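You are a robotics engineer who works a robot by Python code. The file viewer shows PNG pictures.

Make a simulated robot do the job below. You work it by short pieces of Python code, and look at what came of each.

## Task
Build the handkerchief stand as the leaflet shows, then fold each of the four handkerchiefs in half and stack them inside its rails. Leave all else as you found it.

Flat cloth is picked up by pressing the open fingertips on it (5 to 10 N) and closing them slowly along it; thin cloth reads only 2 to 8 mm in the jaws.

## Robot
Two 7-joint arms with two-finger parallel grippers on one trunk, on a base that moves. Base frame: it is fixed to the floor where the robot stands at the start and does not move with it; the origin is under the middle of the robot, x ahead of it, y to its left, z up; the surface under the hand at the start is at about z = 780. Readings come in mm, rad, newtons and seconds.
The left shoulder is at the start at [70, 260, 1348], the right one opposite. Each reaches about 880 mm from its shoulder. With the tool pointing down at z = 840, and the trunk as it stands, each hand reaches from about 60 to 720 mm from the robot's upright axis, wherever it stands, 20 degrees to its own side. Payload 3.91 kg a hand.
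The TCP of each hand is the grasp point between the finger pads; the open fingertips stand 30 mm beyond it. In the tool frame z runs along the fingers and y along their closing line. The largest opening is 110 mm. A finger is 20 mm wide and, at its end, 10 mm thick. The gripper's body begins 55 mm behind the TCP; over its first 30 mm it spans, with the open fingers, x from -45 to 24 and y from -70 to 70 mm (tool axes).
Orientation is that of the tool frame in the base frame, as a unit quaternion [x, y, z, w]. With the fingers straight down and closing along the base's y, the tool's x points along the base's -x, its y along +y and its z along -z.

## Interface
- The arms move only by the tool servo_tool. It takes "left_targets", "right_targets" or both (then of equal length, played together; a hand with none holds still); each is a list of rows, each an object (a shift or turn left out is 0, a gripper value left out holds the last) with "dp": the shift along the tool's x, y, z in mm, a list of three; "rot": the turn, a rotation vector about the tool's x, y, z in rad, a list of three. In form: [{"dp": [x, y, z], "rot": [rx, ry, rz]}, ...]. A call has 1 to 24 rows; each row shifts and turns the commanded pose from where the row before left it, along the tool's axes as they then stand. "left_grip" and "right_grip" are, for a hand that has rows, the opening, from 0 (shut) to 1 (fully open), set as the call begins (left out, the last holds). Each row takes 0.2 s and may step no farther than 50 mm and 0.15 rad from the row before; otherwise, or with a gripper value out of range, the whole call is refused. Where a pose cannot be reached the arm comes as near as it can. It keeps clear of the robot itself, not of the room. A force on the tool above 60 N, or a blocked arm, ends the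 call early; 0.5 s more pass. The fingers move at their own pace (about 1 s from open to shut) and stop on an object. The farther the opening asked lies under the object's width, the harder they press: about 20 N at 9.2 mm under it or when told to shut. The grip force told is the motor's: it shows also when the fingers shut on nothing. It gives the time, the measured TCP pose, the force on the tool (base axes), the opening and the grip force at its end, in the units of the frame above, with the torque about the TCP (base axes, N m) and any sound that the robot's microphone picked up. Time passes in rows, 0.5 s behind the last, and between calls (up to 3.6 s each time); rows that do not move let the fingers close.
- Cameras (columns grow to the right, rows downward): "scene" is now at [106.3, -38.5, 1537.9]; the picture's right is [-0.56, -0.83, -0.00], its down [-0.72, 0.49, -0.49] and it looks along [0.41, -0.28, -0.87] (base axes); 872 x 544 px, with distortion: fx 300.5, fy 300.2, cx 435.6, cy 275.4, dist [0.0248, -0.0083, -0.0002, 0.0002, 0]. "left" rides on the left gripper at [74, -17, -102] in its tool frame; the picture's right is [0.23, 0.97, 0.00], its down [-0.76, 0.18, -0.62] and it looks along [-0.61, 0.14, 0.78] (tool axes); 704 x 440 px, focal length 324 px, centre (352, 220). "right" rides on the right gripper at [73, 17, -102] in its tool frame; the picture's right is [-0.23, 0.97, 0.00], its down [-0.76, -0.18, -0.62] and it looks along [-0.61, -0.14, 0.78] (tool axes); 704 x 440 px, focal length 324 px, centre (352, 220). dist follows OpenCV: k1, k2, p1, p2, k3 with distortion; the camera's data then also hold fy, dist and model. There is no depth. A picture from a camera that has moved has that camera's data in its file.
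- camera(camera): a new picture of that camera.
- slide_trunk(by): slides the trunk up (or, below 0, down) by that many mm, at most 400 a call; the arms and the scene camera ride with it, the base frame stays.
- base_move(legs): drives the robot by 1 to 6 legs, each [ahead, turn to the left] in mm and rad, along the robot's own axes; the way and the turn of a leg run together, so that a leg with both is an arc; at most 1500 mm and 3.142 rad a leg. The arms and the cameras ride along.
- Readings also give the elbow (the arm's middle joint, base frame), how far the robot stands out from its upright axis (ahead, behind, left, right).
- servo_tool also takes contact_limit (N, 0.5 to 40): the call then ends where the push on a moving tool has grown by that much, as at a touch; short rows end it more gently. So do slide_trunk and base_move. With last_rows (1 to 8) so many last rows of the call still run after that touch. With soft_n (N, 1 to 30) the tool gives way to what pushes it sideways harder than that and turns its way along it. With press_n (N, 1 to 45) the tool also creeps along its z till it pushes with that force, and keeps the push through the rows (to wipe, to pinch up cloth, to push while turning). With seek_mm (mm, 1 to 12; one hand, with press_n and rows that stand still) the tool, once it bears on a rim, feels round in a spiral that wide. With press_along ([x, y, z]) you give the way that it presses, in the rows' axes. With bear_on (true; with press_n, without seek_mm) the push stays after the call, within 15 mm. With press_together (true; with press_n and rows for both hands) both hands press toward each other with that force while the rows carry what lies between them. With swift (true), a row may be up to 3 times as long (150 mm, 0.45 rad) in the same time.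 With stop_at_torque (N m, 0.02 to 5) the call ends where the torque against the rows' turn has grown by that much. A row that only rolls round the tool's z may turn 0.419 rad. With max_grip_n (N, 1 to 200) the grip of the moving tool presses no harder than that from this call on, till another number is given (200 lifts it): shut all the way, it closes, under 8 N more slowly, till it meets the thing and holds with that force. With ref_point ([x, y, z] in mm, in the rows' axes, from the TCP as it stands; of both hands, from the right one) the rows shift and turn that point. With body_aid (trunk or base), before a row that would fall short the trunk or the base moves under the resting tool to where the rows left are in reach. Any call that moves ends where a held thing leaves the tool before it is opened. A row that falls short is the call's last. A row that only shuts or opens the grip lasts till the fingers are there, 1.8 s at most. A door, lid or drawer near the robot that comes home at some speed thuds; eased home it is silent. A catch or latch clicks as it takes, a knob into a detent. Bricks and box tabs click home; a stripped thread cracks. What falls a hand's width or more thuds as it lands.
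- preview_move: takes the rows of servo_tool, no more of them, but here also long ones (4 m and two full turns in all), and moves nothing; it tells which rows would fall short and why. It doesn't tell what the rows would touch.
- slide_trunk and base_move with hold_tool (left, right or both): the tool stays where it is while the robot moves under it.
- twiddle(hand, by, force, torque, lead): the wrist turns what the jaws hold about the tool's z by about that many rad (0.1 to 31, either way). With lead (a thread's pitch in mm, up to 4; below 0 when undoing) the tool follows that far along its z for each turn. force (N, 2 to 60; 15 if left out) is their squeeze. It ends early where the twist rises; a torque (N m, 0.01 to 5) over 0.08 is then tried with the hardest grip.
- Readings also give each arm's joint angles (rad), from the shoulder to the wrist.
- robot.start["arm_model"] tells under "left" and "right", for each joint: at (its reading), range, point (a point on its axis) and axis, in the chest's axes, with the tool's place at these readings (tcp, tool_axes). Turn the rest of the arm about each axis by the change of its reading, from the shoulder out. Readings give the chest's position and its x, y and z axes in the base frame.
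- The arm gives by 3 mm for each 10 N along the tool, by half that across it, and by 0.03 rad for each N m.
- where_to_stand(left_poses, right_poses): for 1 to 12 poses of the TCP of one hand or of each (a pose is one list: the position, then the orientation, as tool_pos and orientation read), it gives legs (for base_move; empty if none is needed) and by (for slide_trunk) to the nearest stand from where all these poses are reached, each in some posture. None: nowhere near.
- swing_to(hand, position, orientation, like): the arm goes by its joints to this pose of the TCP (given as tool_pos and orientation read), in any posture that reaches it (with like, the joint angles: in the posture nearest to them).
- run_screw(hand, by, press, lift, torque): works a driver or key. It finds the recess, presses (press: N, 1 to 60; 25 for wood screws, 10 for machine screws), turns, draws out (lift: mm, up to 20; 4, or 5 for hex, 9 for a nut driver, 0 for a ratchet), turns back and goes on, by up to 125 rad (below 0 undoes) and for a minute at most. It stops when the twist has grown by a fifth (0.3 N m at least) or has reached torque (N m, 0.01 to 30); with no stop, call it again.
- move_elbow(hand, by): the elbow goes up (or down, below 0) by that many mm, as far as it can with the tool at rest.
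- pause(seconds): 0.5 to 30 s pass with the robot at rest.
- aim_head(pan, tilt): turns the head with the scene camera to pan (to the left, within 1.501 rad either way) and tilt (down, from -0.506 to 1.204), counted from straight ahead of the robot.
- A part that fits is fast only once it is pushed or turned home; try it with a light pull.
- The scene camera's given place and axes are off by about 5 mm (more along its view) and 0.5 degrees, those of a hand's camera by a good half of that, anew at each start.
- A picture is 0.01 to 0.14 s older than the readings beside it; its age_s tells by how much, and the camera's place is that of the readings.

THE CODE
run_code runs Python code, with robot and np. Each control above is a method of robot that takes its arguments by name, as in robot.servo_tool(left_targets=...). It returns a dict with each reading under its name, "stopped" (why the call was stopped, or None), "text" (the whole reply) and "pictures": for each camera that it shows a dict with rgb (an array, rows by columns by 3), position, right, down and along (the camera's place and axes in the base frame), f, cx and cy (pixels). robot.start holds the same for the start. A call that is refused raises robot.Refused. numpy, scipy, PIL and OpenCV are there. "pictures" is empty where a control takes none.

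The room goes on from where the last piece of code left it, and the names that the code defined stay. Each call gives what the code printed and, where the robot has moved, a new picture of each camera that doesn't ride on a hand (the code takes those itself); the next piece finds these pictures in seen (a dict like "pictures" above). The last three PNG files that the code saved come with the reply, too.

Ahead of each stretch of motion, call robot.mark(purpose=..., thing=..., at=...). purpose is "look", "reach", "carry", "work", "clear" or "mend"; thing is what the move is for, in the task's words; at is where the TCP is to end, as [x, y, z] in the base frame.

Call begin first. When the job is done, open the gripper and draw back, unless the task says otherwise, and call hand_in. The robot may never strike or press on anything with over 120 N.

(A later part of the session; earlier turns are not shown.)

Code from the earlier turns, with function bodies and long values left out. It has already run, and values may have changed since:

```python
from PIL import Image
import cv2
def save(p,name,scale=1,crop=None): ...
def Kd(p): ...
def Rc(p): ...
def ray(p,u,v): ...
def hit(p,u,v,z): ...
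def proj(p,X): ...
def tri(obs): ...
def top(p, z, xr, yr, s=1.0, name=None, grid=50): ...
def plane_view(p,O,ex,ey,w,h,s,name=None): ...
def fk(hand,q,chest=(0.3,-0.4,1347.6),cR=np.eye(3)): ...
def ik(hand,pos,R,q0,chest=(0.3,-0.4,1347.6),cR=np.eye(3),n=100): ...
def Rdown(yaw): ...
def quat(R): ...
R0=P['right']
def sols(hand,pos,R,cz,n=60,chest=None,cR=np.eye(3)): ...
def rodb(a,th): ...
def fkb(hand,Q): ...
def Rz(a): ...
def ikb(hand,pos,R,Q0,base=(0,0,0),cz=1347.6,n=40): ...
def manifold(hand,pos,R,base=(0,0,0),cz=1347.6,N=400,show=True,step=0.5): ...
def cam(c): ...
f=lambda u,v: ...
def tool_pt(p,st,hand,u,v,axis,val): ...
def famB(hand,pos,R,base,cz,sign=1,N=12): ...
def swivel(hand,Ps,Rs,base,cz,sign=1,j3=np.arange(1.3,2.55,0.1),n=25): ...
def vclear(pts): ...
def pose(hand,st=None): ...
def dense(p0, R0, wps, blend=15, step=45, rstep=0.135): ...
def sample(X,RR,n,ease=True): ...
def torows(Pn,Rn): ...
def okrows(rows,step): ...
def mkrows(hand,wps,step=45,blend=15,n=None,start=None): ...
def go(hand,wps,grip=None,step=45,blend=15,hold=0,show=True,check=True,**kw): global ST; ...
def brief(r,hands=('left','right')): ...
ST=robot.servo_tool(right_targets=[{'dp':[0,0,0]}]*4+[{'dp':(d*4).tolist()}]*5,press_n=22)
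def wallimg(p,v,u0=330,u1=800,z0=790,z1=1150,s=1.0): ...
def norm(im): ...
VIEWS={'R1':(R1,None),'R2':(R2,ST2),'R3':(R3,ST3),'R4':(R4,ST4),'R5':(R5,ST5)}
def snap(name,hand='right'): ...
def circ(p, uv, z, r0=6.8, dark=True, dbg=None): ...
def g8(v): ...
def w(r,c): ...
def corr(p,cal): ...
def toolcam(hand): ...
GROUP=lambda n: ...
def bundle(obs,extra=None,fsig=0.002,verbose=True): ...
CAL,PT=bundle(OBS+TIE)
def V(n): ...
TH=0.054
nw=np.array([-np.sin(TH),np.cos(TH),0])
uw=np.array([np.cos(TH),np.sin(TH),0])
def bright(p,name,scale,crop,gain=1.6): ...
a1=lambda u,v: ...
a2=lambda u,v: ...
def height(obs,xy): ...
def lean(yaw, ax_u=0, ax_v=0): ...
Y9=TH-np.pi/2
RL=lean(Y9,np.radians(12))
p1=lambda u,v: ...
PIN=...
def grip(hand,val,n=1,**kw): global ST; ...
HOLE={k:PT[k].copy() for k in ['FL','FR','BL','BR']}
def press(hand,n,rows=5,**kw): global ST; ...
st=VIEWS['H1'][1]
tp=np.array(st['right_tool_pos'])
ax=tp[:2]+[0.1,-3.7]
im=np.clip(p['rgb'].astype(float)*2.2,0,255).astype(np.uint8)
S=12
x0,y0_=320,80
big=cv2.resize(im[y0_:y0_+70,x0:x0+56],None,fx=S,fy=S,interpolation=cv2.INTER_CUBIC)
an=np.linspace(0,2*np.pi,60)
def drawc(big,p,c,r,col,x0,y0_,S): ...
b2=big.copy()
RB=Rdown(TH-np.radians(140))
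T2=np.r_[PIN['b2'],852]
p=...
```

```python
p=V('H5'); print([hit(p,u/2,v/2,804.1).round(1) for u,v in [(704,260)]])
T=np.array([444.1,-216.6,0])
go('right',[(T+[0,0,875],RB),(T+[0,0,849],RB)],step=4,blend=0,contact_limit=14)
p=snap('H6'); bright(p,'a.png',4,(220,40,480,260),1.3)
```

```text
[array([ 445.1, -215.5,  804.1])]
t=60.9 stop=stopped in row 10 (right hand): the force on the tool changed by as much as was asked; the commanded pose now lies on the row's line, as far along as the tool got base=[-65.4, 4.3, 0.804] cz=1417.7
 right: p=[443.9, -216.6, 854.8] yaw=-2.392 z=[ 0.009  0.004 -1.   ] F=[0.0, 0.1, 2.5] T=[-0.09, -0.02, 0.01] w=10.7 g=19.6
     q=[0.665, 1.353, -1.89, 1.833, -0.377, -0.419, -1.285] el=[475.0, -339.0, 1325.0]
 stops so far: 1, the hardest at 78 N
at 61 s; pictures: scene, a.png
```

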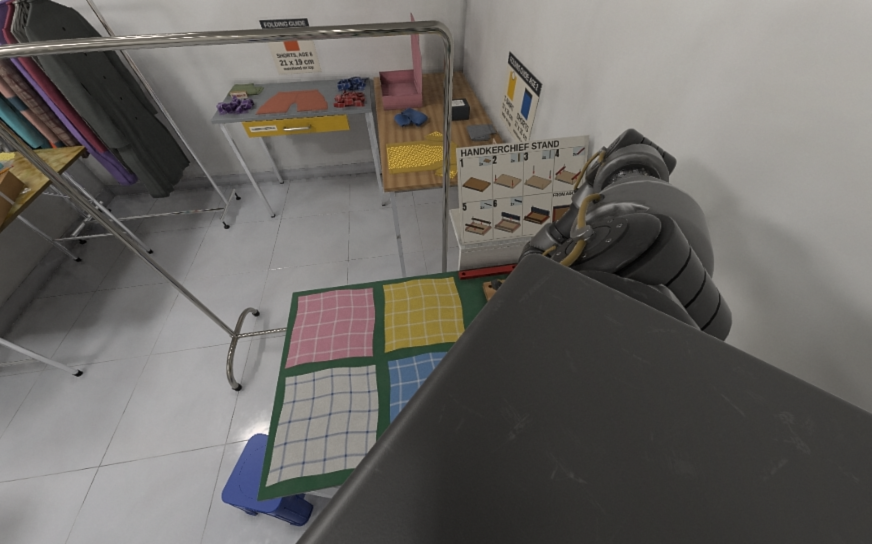

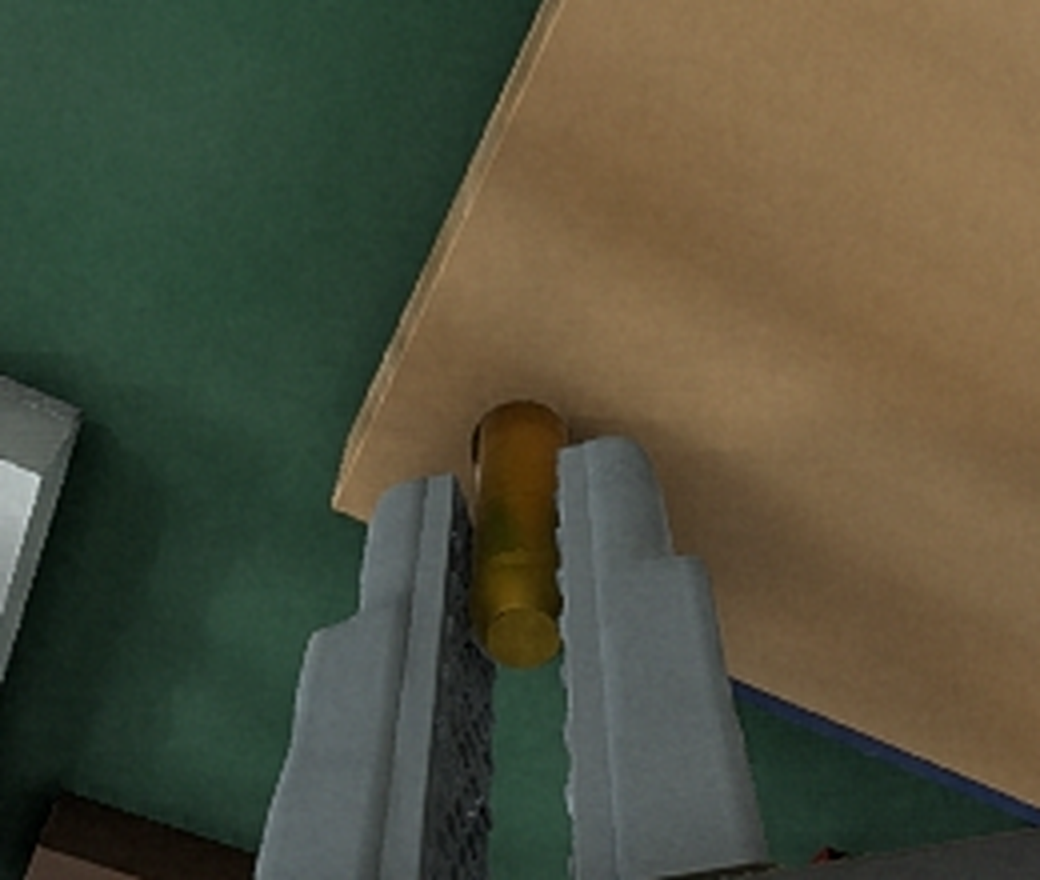

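```python
robot.mark(purpose="clear",thing="second brass pin",at=[444,-216.6,900])
grip('right',0.3)
RS=lean(Y9,np.radians(7))
T3=np.r_[PIN['s2'],892]-12*RS[:,2]
robot.mark(purpose="reach",thing="first steel pin",at=T3.tolist())
go('right',[((444,-216.6,900),RB),(T3-nw*62,RS),(T3-nw*30,RS)],blend=8,step=35)
p=snap('P3'); save(p,'r.png',2)
```

```text
t=61.6 stop=None base=[-65.4, 4.3, 0.804] cz=1417.8
 right: p=[444.2, -216.6, 853.7] yaw=-2.392 z=[ 0.001  0.003 -1.   ] F=[-0.4, 0.3, 0.2] T=[-0.05, -0.05, 0.0] w=32.8 g=0.0
     q=[0.665, 1.351, -1.888, 1.826, -0.382, -0.408, -1.283] el=[475.0, -338.0, 1324.0]
 left_mean force: [0.23, -0.02, -0.12]
 right_mean force: [-0.15, 0.26, 1.27]
 stops so far: 1, the hardest at 78 N
t=63.8 stop=None base=[-65.4, 4.3, 0.804] cz=1417.8
 right: p=[388.1, -174.1, 904.6] yaw=-1.517 z=[ 0.003 -0.116 -0.993] F=[-0.1, 0.2, -0.2] T=[-0.04, -0.01, 0.01] w=32.8 g=0.1
     q=[0.77, 1.288, -1.833, 2.124, -0.819, -0.686, -1.763] el=[488.0, -314.0, 1316.0]
 stops so far: 1, the hardest at 78 N
at 64 s; pictures: scene, r.png
```

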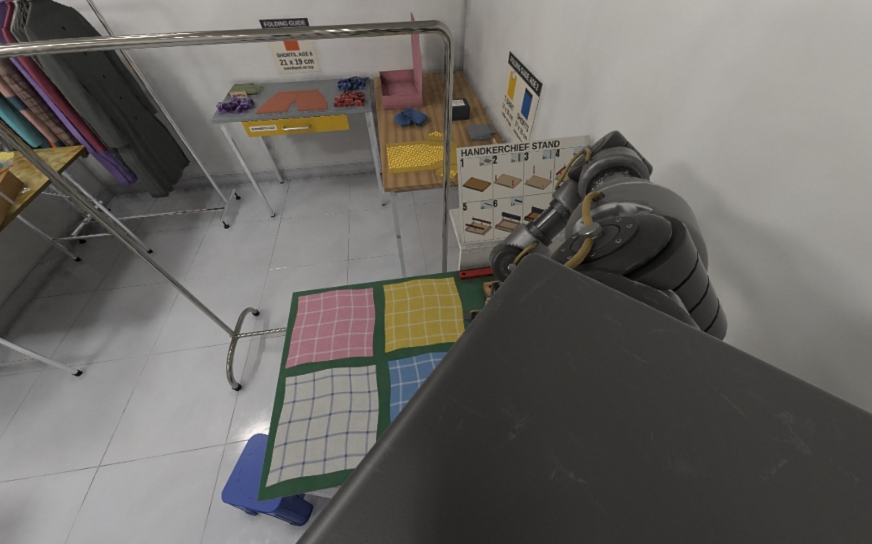

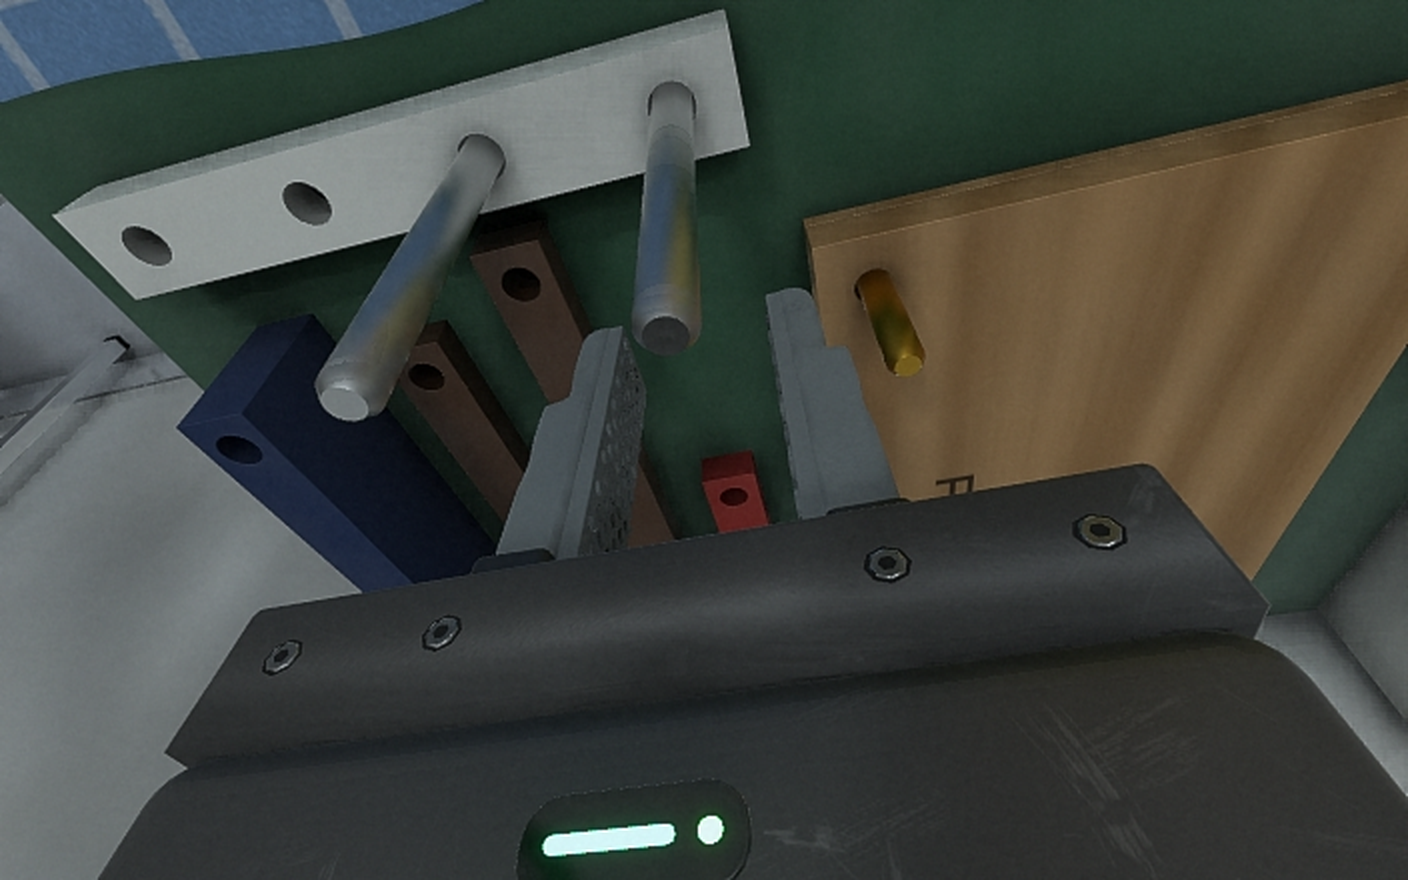

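```python
p=V('P3'); print('s2 top',hit(p,665/2,334/2,913).round(1),'s1 top',hit(p,345/2,403/2,913).round(1),'FL top',hit(p,906/2,365/2,848.5).round(1))
print('s1 top tri',tri([(p,345/2,403/2),(V('P2'),913/2,190/2)]),'s2',tri([(p,665/2,334/2),a2(162,663)]))
print('uL',tri([(p,*circ(p,(239/2,449/2),840)[0]),(V('A1'),*circ(V('A1'),(1367/2,325/2),840)[0])]))
go('right',[(T3,RS)],step=12,contact_limit=6)
if not ST['stopped']:
    grip('right',0.0); GP=pose('right'); snap('G3')
    robot.mark(purpose="carry",thing="first steel pin to the back right hole",at=[644,-514.5,907])
    go('right',[(GP[0]+[0,0,25],RS)],step=10,contact_limit=15); snap('G3b')
    OFF=PIN['s2']-GP[0][:2]; print(OFF)
    tgt=np.r_[HOLE['BR'][:2]-OFF,GP[0][2]+3.3+16+14]
    go('right',[((480,-160,945),RS),((600,-380,950),RS),(tgt+[-4,12,10],RS),(tgt,RS)],step=42,blend=20,hold=1)
    p=snap('H7'); save(p,'r.png',2)
```

```text
s2 top [ 386.  -146.5  913. ] s1 top [ 325.1 -150.2  913. ] FL top [ 444.8 -216.8  848.5]
s1 top tri (array([ 326.30635561, -148.77282262,  914.42004274]), [array([-0.6, -0.7]), array([1.2, 0.3])]) s2 (array([ 386.01252987, -145.88606032,  914.08300266]), [array([-0.4,  0.3]), array([-0.1, -0.2])])
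uL (array([ 215.10731122, -216.76677454,  840.04260057]), [array([-0.4,  0.2]), array([-0.4, -0.1])])
t=65.5 stop=None base=[-65.4, 4.3, 0.804] cz=1417.9
 right: p=[385.9, -145.4, 904.2] yaw=-1.519 z=[ 0.012 -0.124 -0.992] F=[-0.3, 0.1, 0.6] T=[-0.01, -0.04, 0.0] w=32.8 g=0.1
     q=[0.848, 1.197, -1.871, 2.128, -0.922, -0.702, -1.618] el=[499.0, -282.0, 1302.0]
 stops so far: 1, the hardest at 78 N
t=66.2 stop=None base=[-65.4, 4.3, 0.804] cz=1417.9
 right: p=[386.0, -145.3, 904.1] yaw=-1.519 z=[ 0.012 -0.124 -0.992] F=[-0.1, 0.0, 0.6] T=[0.01, -0.03, 0.0] w=10.9 g=19.8
     q=[0.85, 1.197, -1.871, 2.128, -0.922, -0.702, -1.616] el=[500.0, -282.0, 1302.0]
 left_mean force: [0.25, 0.03, -0.14]
 right_mean force: [-0.14, 0.11, 0.46]
 stops so far: 1, the hardest at 78 N
t=67.6 stop=None base=[-65.4, 4.3, 0.804] cz=1417.9
 right: p=[385.8, -145.2, 928.7] yaw=-1.517 z=[ 0.003 -0.121 -0.993] F=[-0.4, 0.1, -0.4] T=[-0.02, -0.03, 0.0] w=10.9 g=19.9
     q=[0.897, 1.232, -1.855, 2.201, -1.009, -0.681, -1.553] el=[501.0, -288.0, 1315.0]
 stops so far: 1, the hardest at 78 N
[ 0.4 -0.7]
t=70.8 stop=None base=[-65.4, 4.3, 0.804] cz=1418.0
 right: p=[644.7, -515.1, 938.0] yaw=-1.519 z=[ 0.01  -0.123 -0.992] F=[-0.2, 0.1, -0.5] T=[-0.03, 0.0, 0.01] w=10.9 g=19.8
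     q=[0.546, 1.415, -1.906, 0.724, -0.363, 0.588, -2.571] el=[463.0, -360.0, 1338.0]
 stops so far: 1, the hardest at 78 N
at 71 s; pictures: scene, r.png
```

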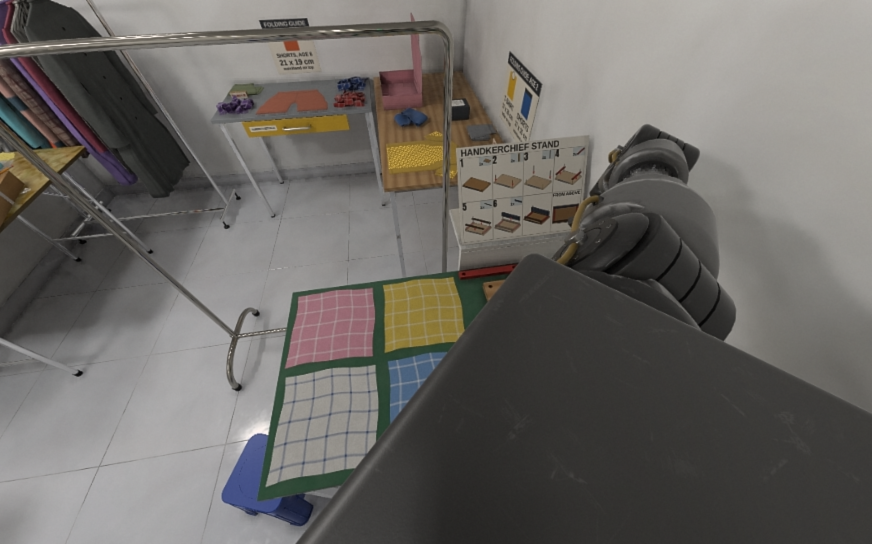

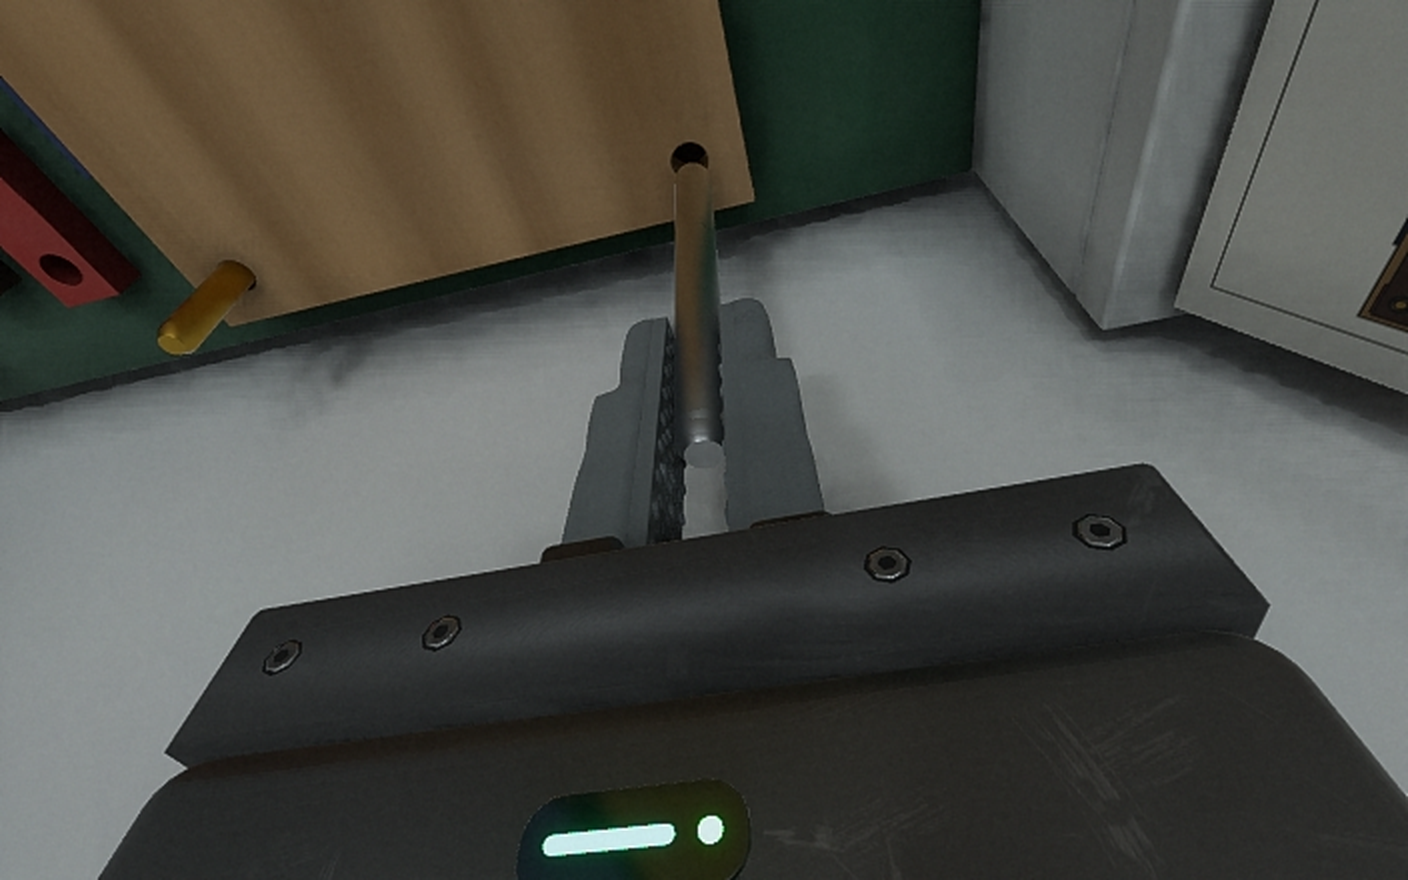

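```python
def overlay(p,items,name,S=12,half=30,gain=2.0):
    c0=proj(p,items[0][0])[0]; x0=int(c0[0]-half); y0_=max(0,int(c0[1]-half))
    im=np.clip(p['rgb'].astype(float)*gain,0,255).astype(np.uint8)
    big=cv2.resize(im[y0_:y0_+2*half+10,x0:x0+2*half],None,fx=S,fy=S,interpolation=cv2.INTER_CUBIC)
    for c,r_,col in items: drawc(big,p,c,r_,col,x0,y0_,S)
    if name: Image.fromarray(big).save(name)
    return big
tp=pose('right')[0]
overlay(V('H7'),[(HOLE['BR'],6.55,(0,255,0)),(tp+[0.1,-0.6,-119],4,(0,255,255)),(tp+[0.1,-0.6,-114],6,(255,0,255))],'a.png');
print('FR top',hit(V('H7'),169/2,342/2,848.7))
```

```text
FR top [ 457.94581888 -524.61398177  848.7       ]
at 71 s; pictures: a.png
```

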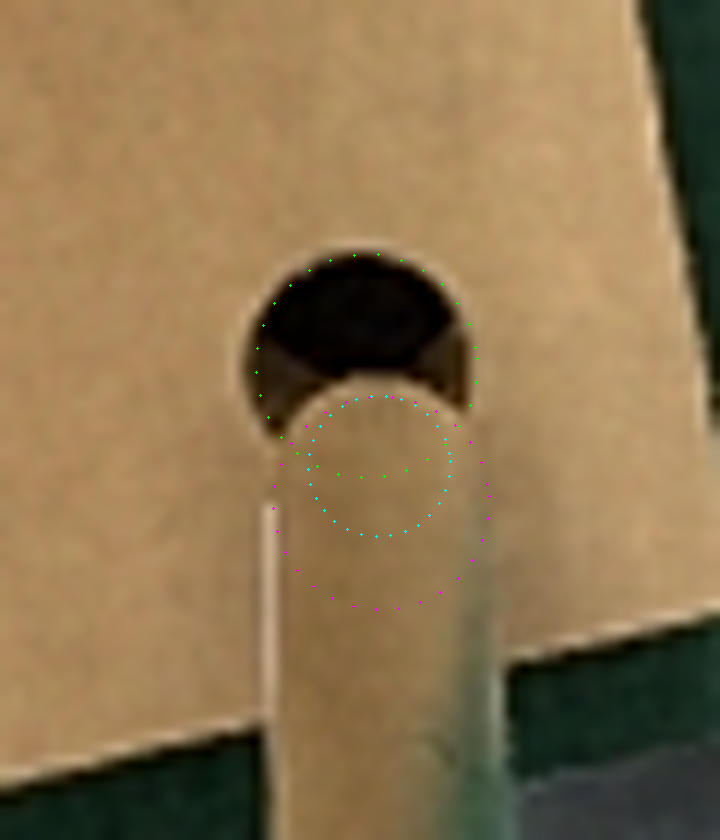

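```python
T=np.array([643.9,-515.8,0])
go('right',[(T+[0,0,930],RS),(T+[0,0,901],RS)],step=4,blend=0,contact_limit=14)
p=snap('H8'); bright(p,'a.png',4,(220,40,480,260),1.3)
```

```text
t=73.3 stop=None base=[-65.4, 4.3, 0.804] cz=1418.1
 right: p=[643.8, -516.4, 907.7] yaw=-1.518 z=[ 0.004 -0.117 -0.993] F=[0.6, 1.7, 11.8] T=[0.14, -0.03, 0.0] w=11.1 g=20.0
     q=[0.4, 1.286, -1.881, 0.52, -0.246, 0.695, -2.475] el=[457.0, -345.0, 1291.0]
 stops so far: 1, the hardest at 78 N
at 73 s; pictures: scene, a.png
```

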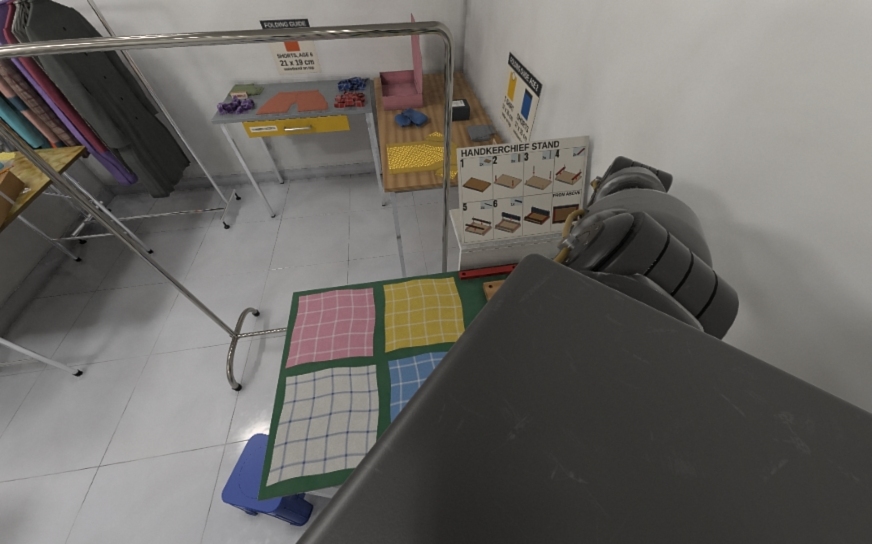

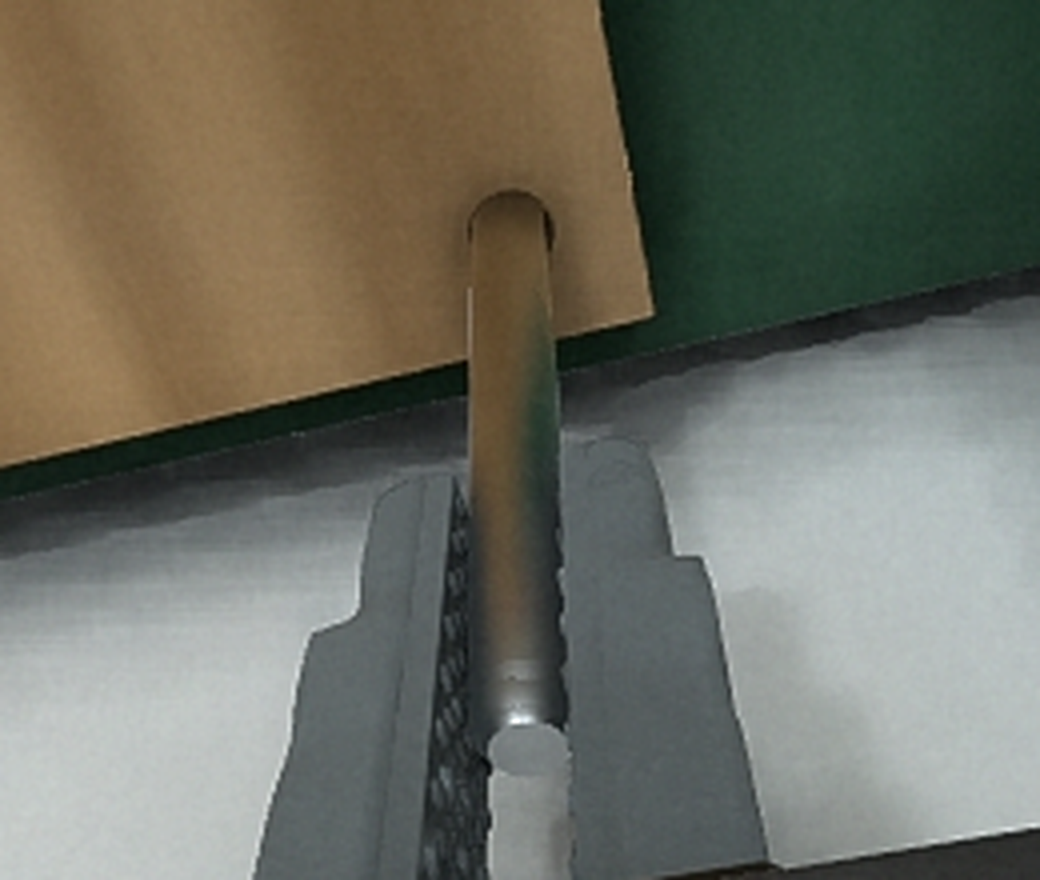

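```python
robot.mark(purpose="clear",thing="first steel pin",at=[641,-470,910])
grip('right',0.3)
y9=Rdown(Y9)
T4=np.r_[326.3,-149.0,900]
p0=pose('right')[0]
go('right',[(p0+nw*45+[0,0,8],RS)],step=25,show=False); p=snap('H9')
robot.mark(purpose="reach",thing="second steel pin",at=T4.tolist())
go('right',[((560,-400,915),RS),(T4-nw*90+[8,0,4],y9),(T4-nw*28,y9)],blend=18)
p2=snap('P4')
bright(p,'a.png',2,(0,0,704,300),1.2); bright(p2,'b.png',2,(0,0,704,300),1.2)
```

```text
t=75.3 stop=None base=[-65.4, 4.3, 0.804] cz=1417.9
 right: p=[644.6, -517.4, 907.7] yaw=-1.520 z=[ 0.003 -0.116 -0.993] F=[-0.3, 0.0, 0.3] T=[0.0, -0.03, 0.01] w=33.0 g=0.0
     q=[0.405, 1.295, -1.881, 0.532, -0.25, 0.693, -2.477] el=[458.0, -346.0, 1293.0]
 left_mean force: [0.12, 0.05, -0.02]
 right_mean force: [-0.55, 0.07, 0.46]
 stops so far: 1, the hardest at 78 N
t=78.7 stop=None base=[-65.4, 4.3, 0.804] cz=1417.5
 right: p=[328.2, -176.1, 899.1] yaw=-1.514 z=[ 0.004 -0.001 -1.   ] F=[-0.3, 0.3, 0.1] T=[-0.04, -0.03, 0.01] w=33.0 g=0.1
     q=[0.635, 1.306, -1.943, 2.218, -0.41, -0.829, -1.984] el=[475.0, -331.0, 1309.0]
 stops so far: 1, the hardest at 78 N
at 79 s; pictures: scene, a.png, b.png
```

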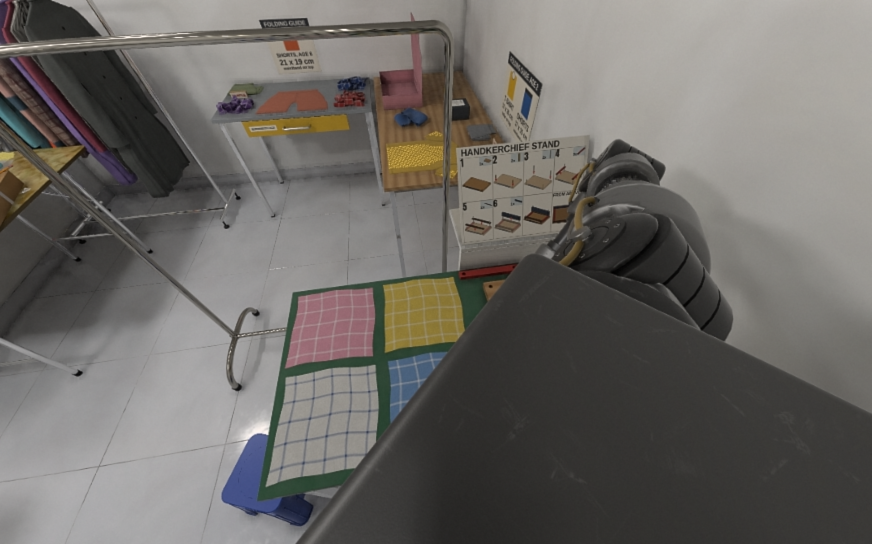

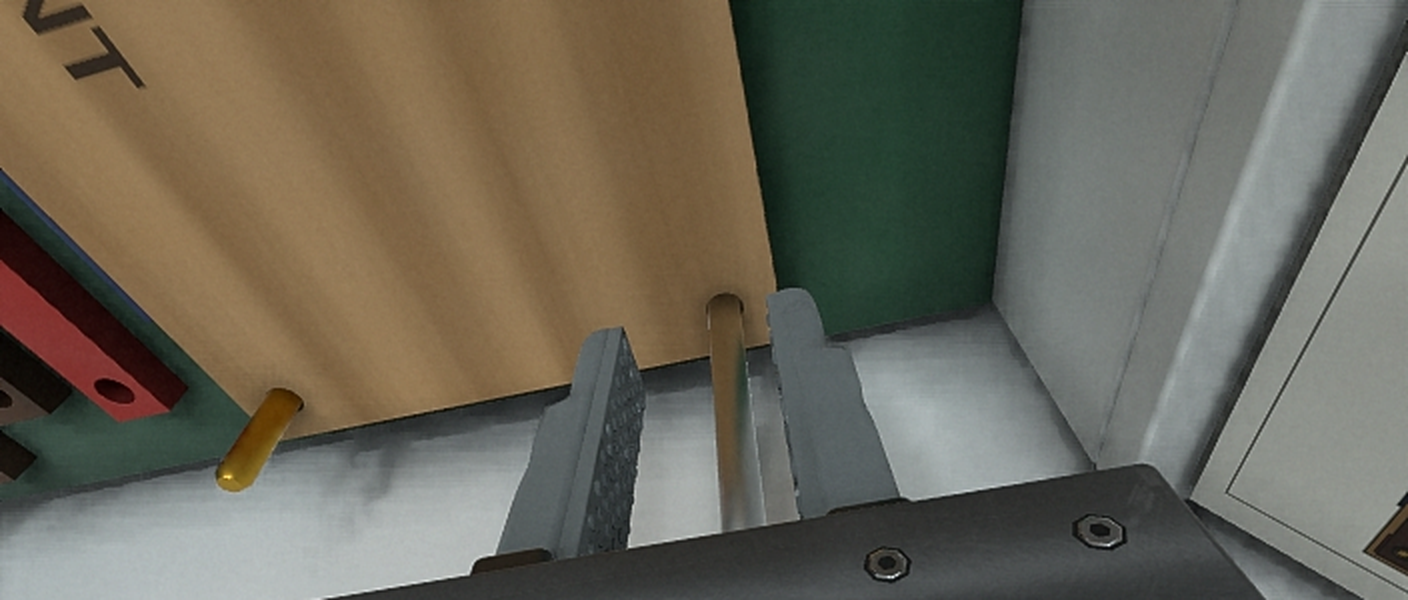

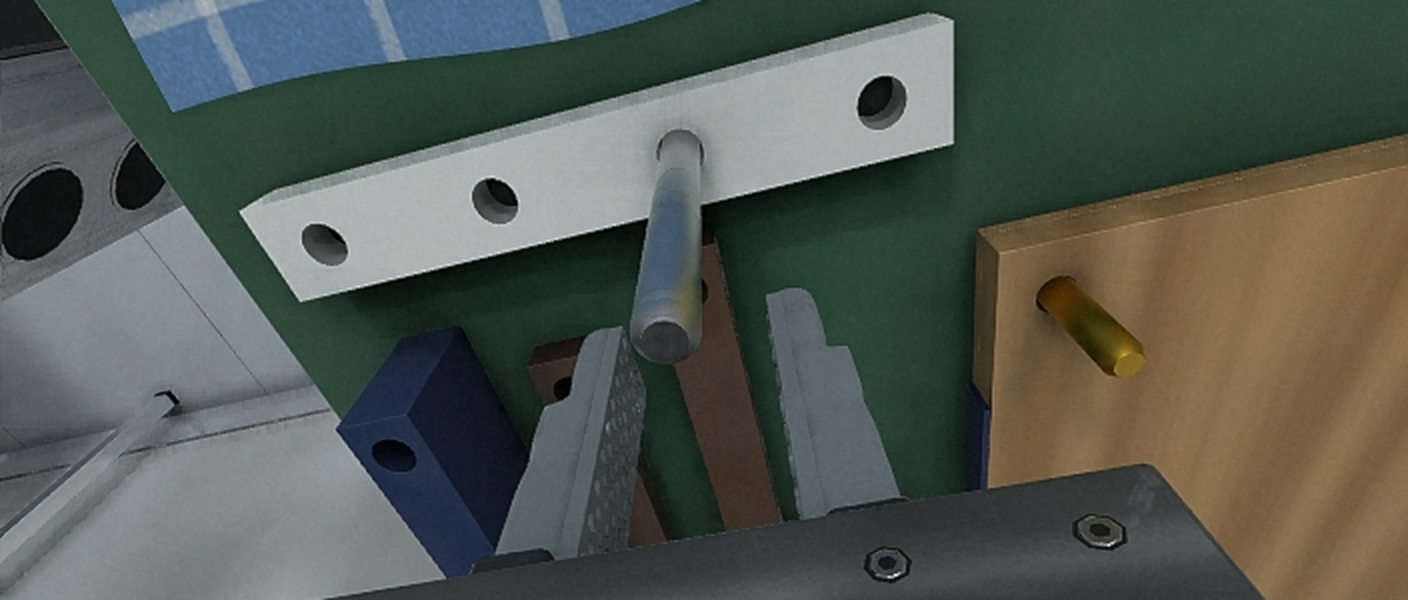

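```python
p=V('P4'); c=hit(p,662/2,341/2,914); print('s1 top',c.round(1),'FL top',tri([(p,1128/2,364/2),(V('P3'),906/2,365/2)]))
T4=np.r_[c[:2],900]
go('right',[(T4,y9)],step=12,contact_limit=6)
if not ST['stopped']:
    grip('right',0.0); GP=pose('right'); snap('G4')
    robot.mark(purpose="carry",thing="second steel pin to the back left hole",at=[627.3,-206.8,903])
    go('right',[(GP[0]+[0,0,25],y9)],step=10,contact_limit=15); snap('G4b')
    OFF=c[:2]-GP[0][:2]; print(OFF)
    tgt=np.r_[HOLE['BL'][:2]-OFF,GP[0][2]+3.3+16+14]
    go('right',[((470,-155,942),y9),(tgt+[-10,4,10],y9),(tgt,y9)],step=42,blend=15,hold=1)
    p=snap('H10'); save(p,'r.png',2)
    tp=pose('right')[0]
    overlay(V('H10'),[(HOLE['BL'],6.55,(0,255,0)),(tp+np.r_[OFF,-(GP[0][2]-785)],4,(0,255,255)),(tp+np.r_[OFF,-(GP[0][2]-790)],6,(255,0,255))],'a.png');
```

```text
s1 top [ 325.7 -149.   914. ] FL top (array([ 444.24822341, -215.22277332,  850.24844173]), [array([0. , 0.1]), array([-0. , -0.1])])
t=80.2 stop=None base=[-65.4, 4.3, 0.804] cz=1417.5
 right: p=[326.7, -148.9, 899.7] yaw=-1.514 z=[ 0.003  0.    -1.   ] F=[-0.3, 0.2, -0.1] T=[-0.03, -0.03, 0.01] w=33.0 g=0.0
     q=[0.691, 1.236, -1.922, 2.231, -0.557, -0.857, -1.833] el=[483.0, -307.0, 1293.0]
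 stops so far: 1, the hardest at 78 N
t=81.0 stop=None base=[-65.4, 4.3, 0.804] cz=1417.5
 right: p=[326.1, -149.4, 899.7] yaw=-1.520 z=[-0.003 -0.    -1.   ] F=[-0.1, 0.1, 0.1] T=[-0.03, 0.0, -0.01] w=10.9 g=20.2
     q=[0.691, 1.236, -1.922, 2.231, -0.559, -0.852, -1.829] el=[483.0, -308.0, 1294.0]
 left_mean force: [0.13, -0.03, 0.05]
 right_mean force: [-0.16, 0.06, 0.07]
 stops so far: 1, the hardest at 78 N
t=82.5 stop=None base=[-65.4, 4.3, 0.804] cz=1417.4
 right: p=[325.8, -149.5, 924.2] yaw=-1.520 z=[-0.003 -0.    -1.   ] F=[-0.7, -0.1, -0.6] T=[0.01, -0.09, -0.02] w=10.9 g=19.9
     q=[0.737, 1.271, -1.911, 2.309, -0.66, -0.864, -1.749] el=[485.0, -313.0, 1307.0]
 stops so far: 1, the hardest at 78 N
[-0.40074114  0.35045823]
t=85.0 stop=None base=[-65.4, 4.3, 0.804] cz=1418.2
 right: p=[627.8, -206.0, 934.6] yaw=-1.511 z=[ 0.003  0.    -1.   ] F=[-0.4, 0.0, -0.3] T=[-0.01, -0.03, 0.0] w=10.9 g=20.3
     q=[1.037, 1.367, -1.778, 1.431, -0.829, -0.01, -2.325] el=[495.0, -319.0, 1359.0]
 stops so far: 1, the hardest at 78 N
at 85 s; pictures: scene, r.png, a.png
```

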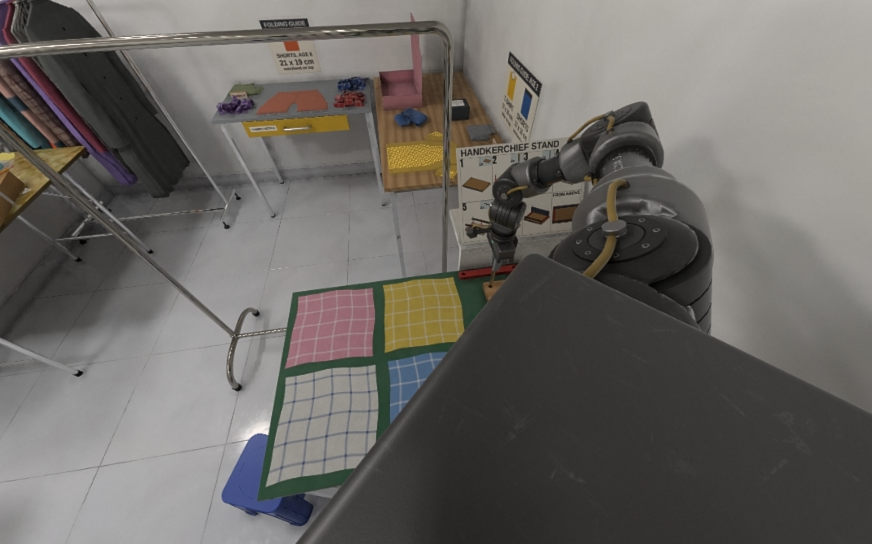

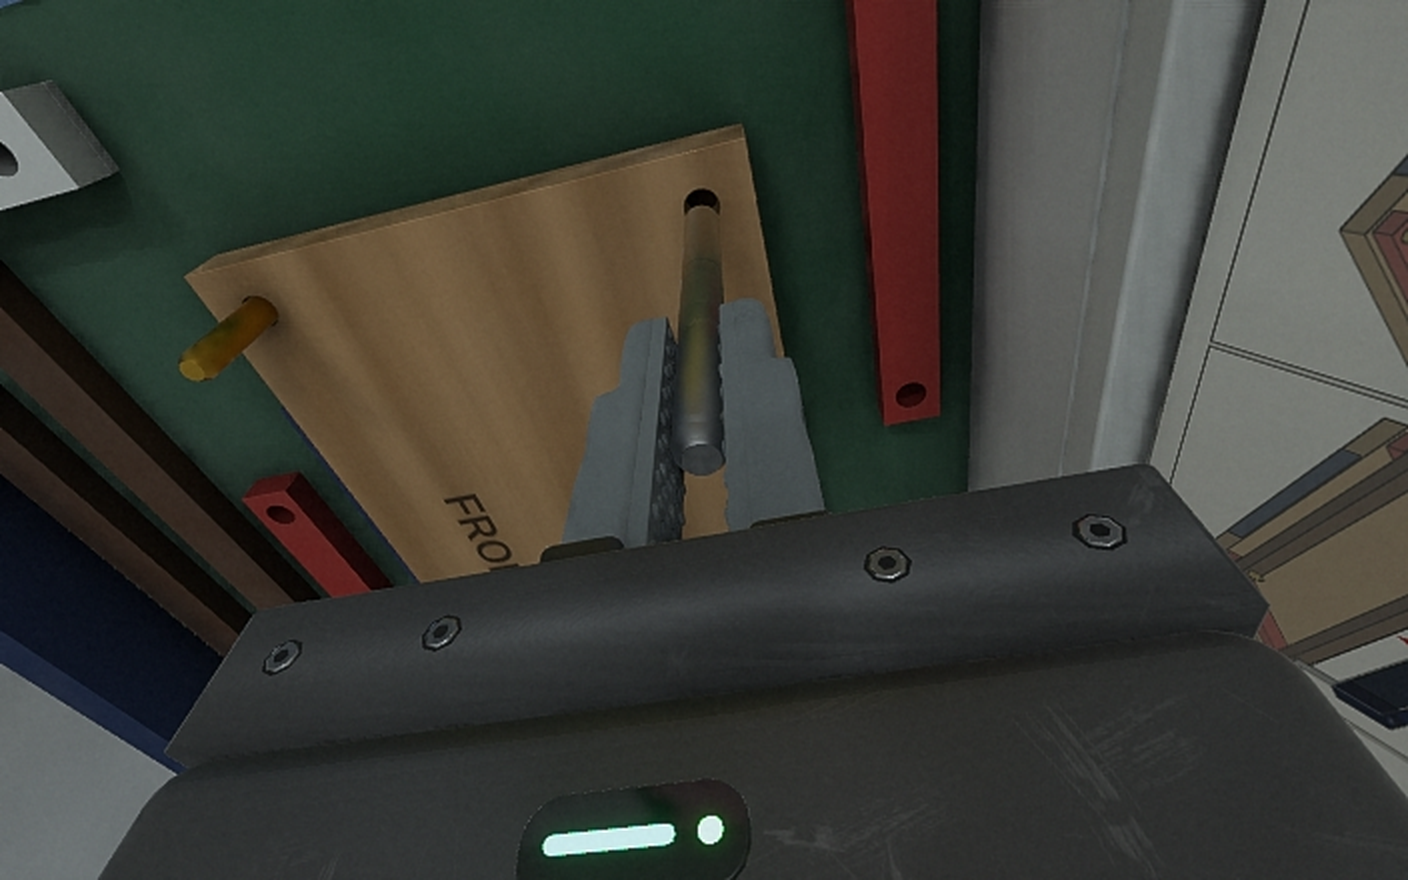

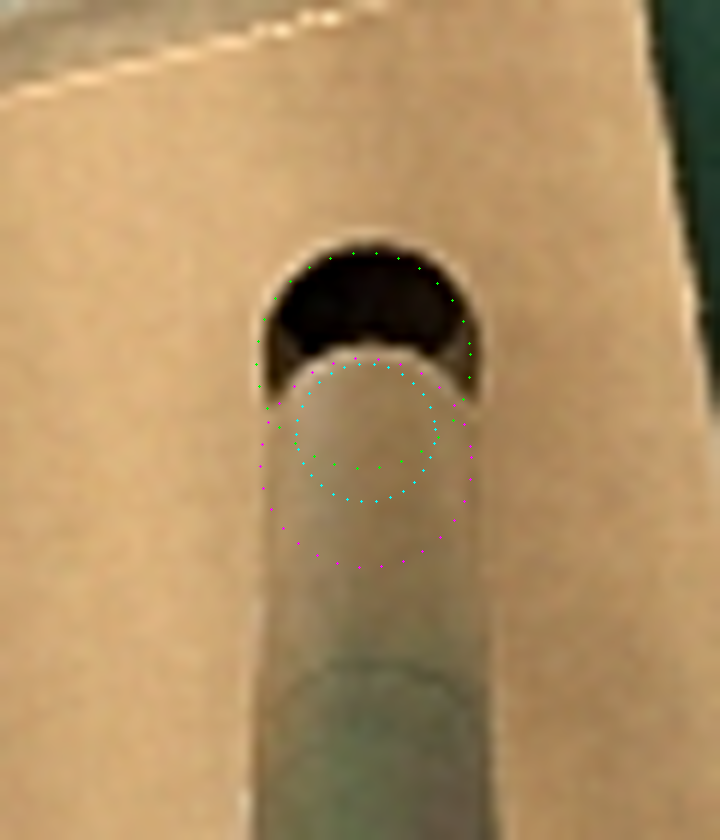

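```python
T=np.array([627.5,-206.9,0])
go('right',[(T+[0,0,926],y9),(T+[0,0,897],y9)],step=4,blend=0,contact_limit=14)
p=snap('H11'); bright(p,'a.png',2,(0,0,704,300),1.3)
p=V('H10')
print('FL top',hit(p,191/2,369/2,849.3))
print('frR',circ(p,(911/2,394/2),796)[3], 'rail sides u',[(hit(p,u/2,v/2,796)@uw).round(1) for u,v in [(885,425),(940,416),(937,5)]])
print('table edge u',[(hit(p,u/2,v/2,780)@uw).round(1) for u,v in [(980,5),(968,488)]])
for z in [880,886,890]: print(z,'ledge top edge',[(hit(p,u/2,v/2,z)@uw).round(1) for u,v in [(1180,5),(1090,465)]],'leaflet foot',[(hit(p,u/2,v/2,z)@uw).round(1) for u,v in [(1263,5),(1153,458)]])
p=V('H7'); print('ledge corner',tri([(p,1104/2,331/2),(corr(R0,CAL),637,226)])[0]@uw)
bright(V('H10'),'b.png',4,(400,0,704,300),1.3)
```

```text
t=87.4 stop=None base=[-65.4, 4.3, 0.804] cz=1418.4
 right: p=[626.6, -207.0, 902.6] yaw=-1.523 z=[ 0.01  -0.001 -1.   ] F=[0.1, -1.1, 12.3] T=[-0.08, -0.07, 0.01] w=10.9 g=19.7
     q=[0.96, 1.306, -1.794, 1.344, -0.74, 0.009, -2.321] el=[499.0, -305.0, 1339.0]
 stops so far: 1, the hardest at 78 N
FL top [ 444.4638139  -215.59478516  849.3       ]
frR [ 707.335181   -311.04737083  796.        ] rail sides u [np.float64(676.8), np.float64(702.5), np.float64(702.5)]
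table edge u [np.float64(721.2), np.float64(721.9)]
880 ledge top edge [np.float64(728.9), np.float64(727.6)] leaflet foot [np.float64(746.0), np.float64(747.5)]
886 ledge top edge [np.float64(725.3), np.float64(724.1)] leaflet foot [np.float64(741.8), np.float64(743.3)]
890 ledge top edge [np.float64(723.0), np.float64(721.8)] leaflet foot [np.float64(739.1), np.float64(740.5)]
ledge corner 527.844902123826
at 87 s; pictures: scene, a.png, b.png
```

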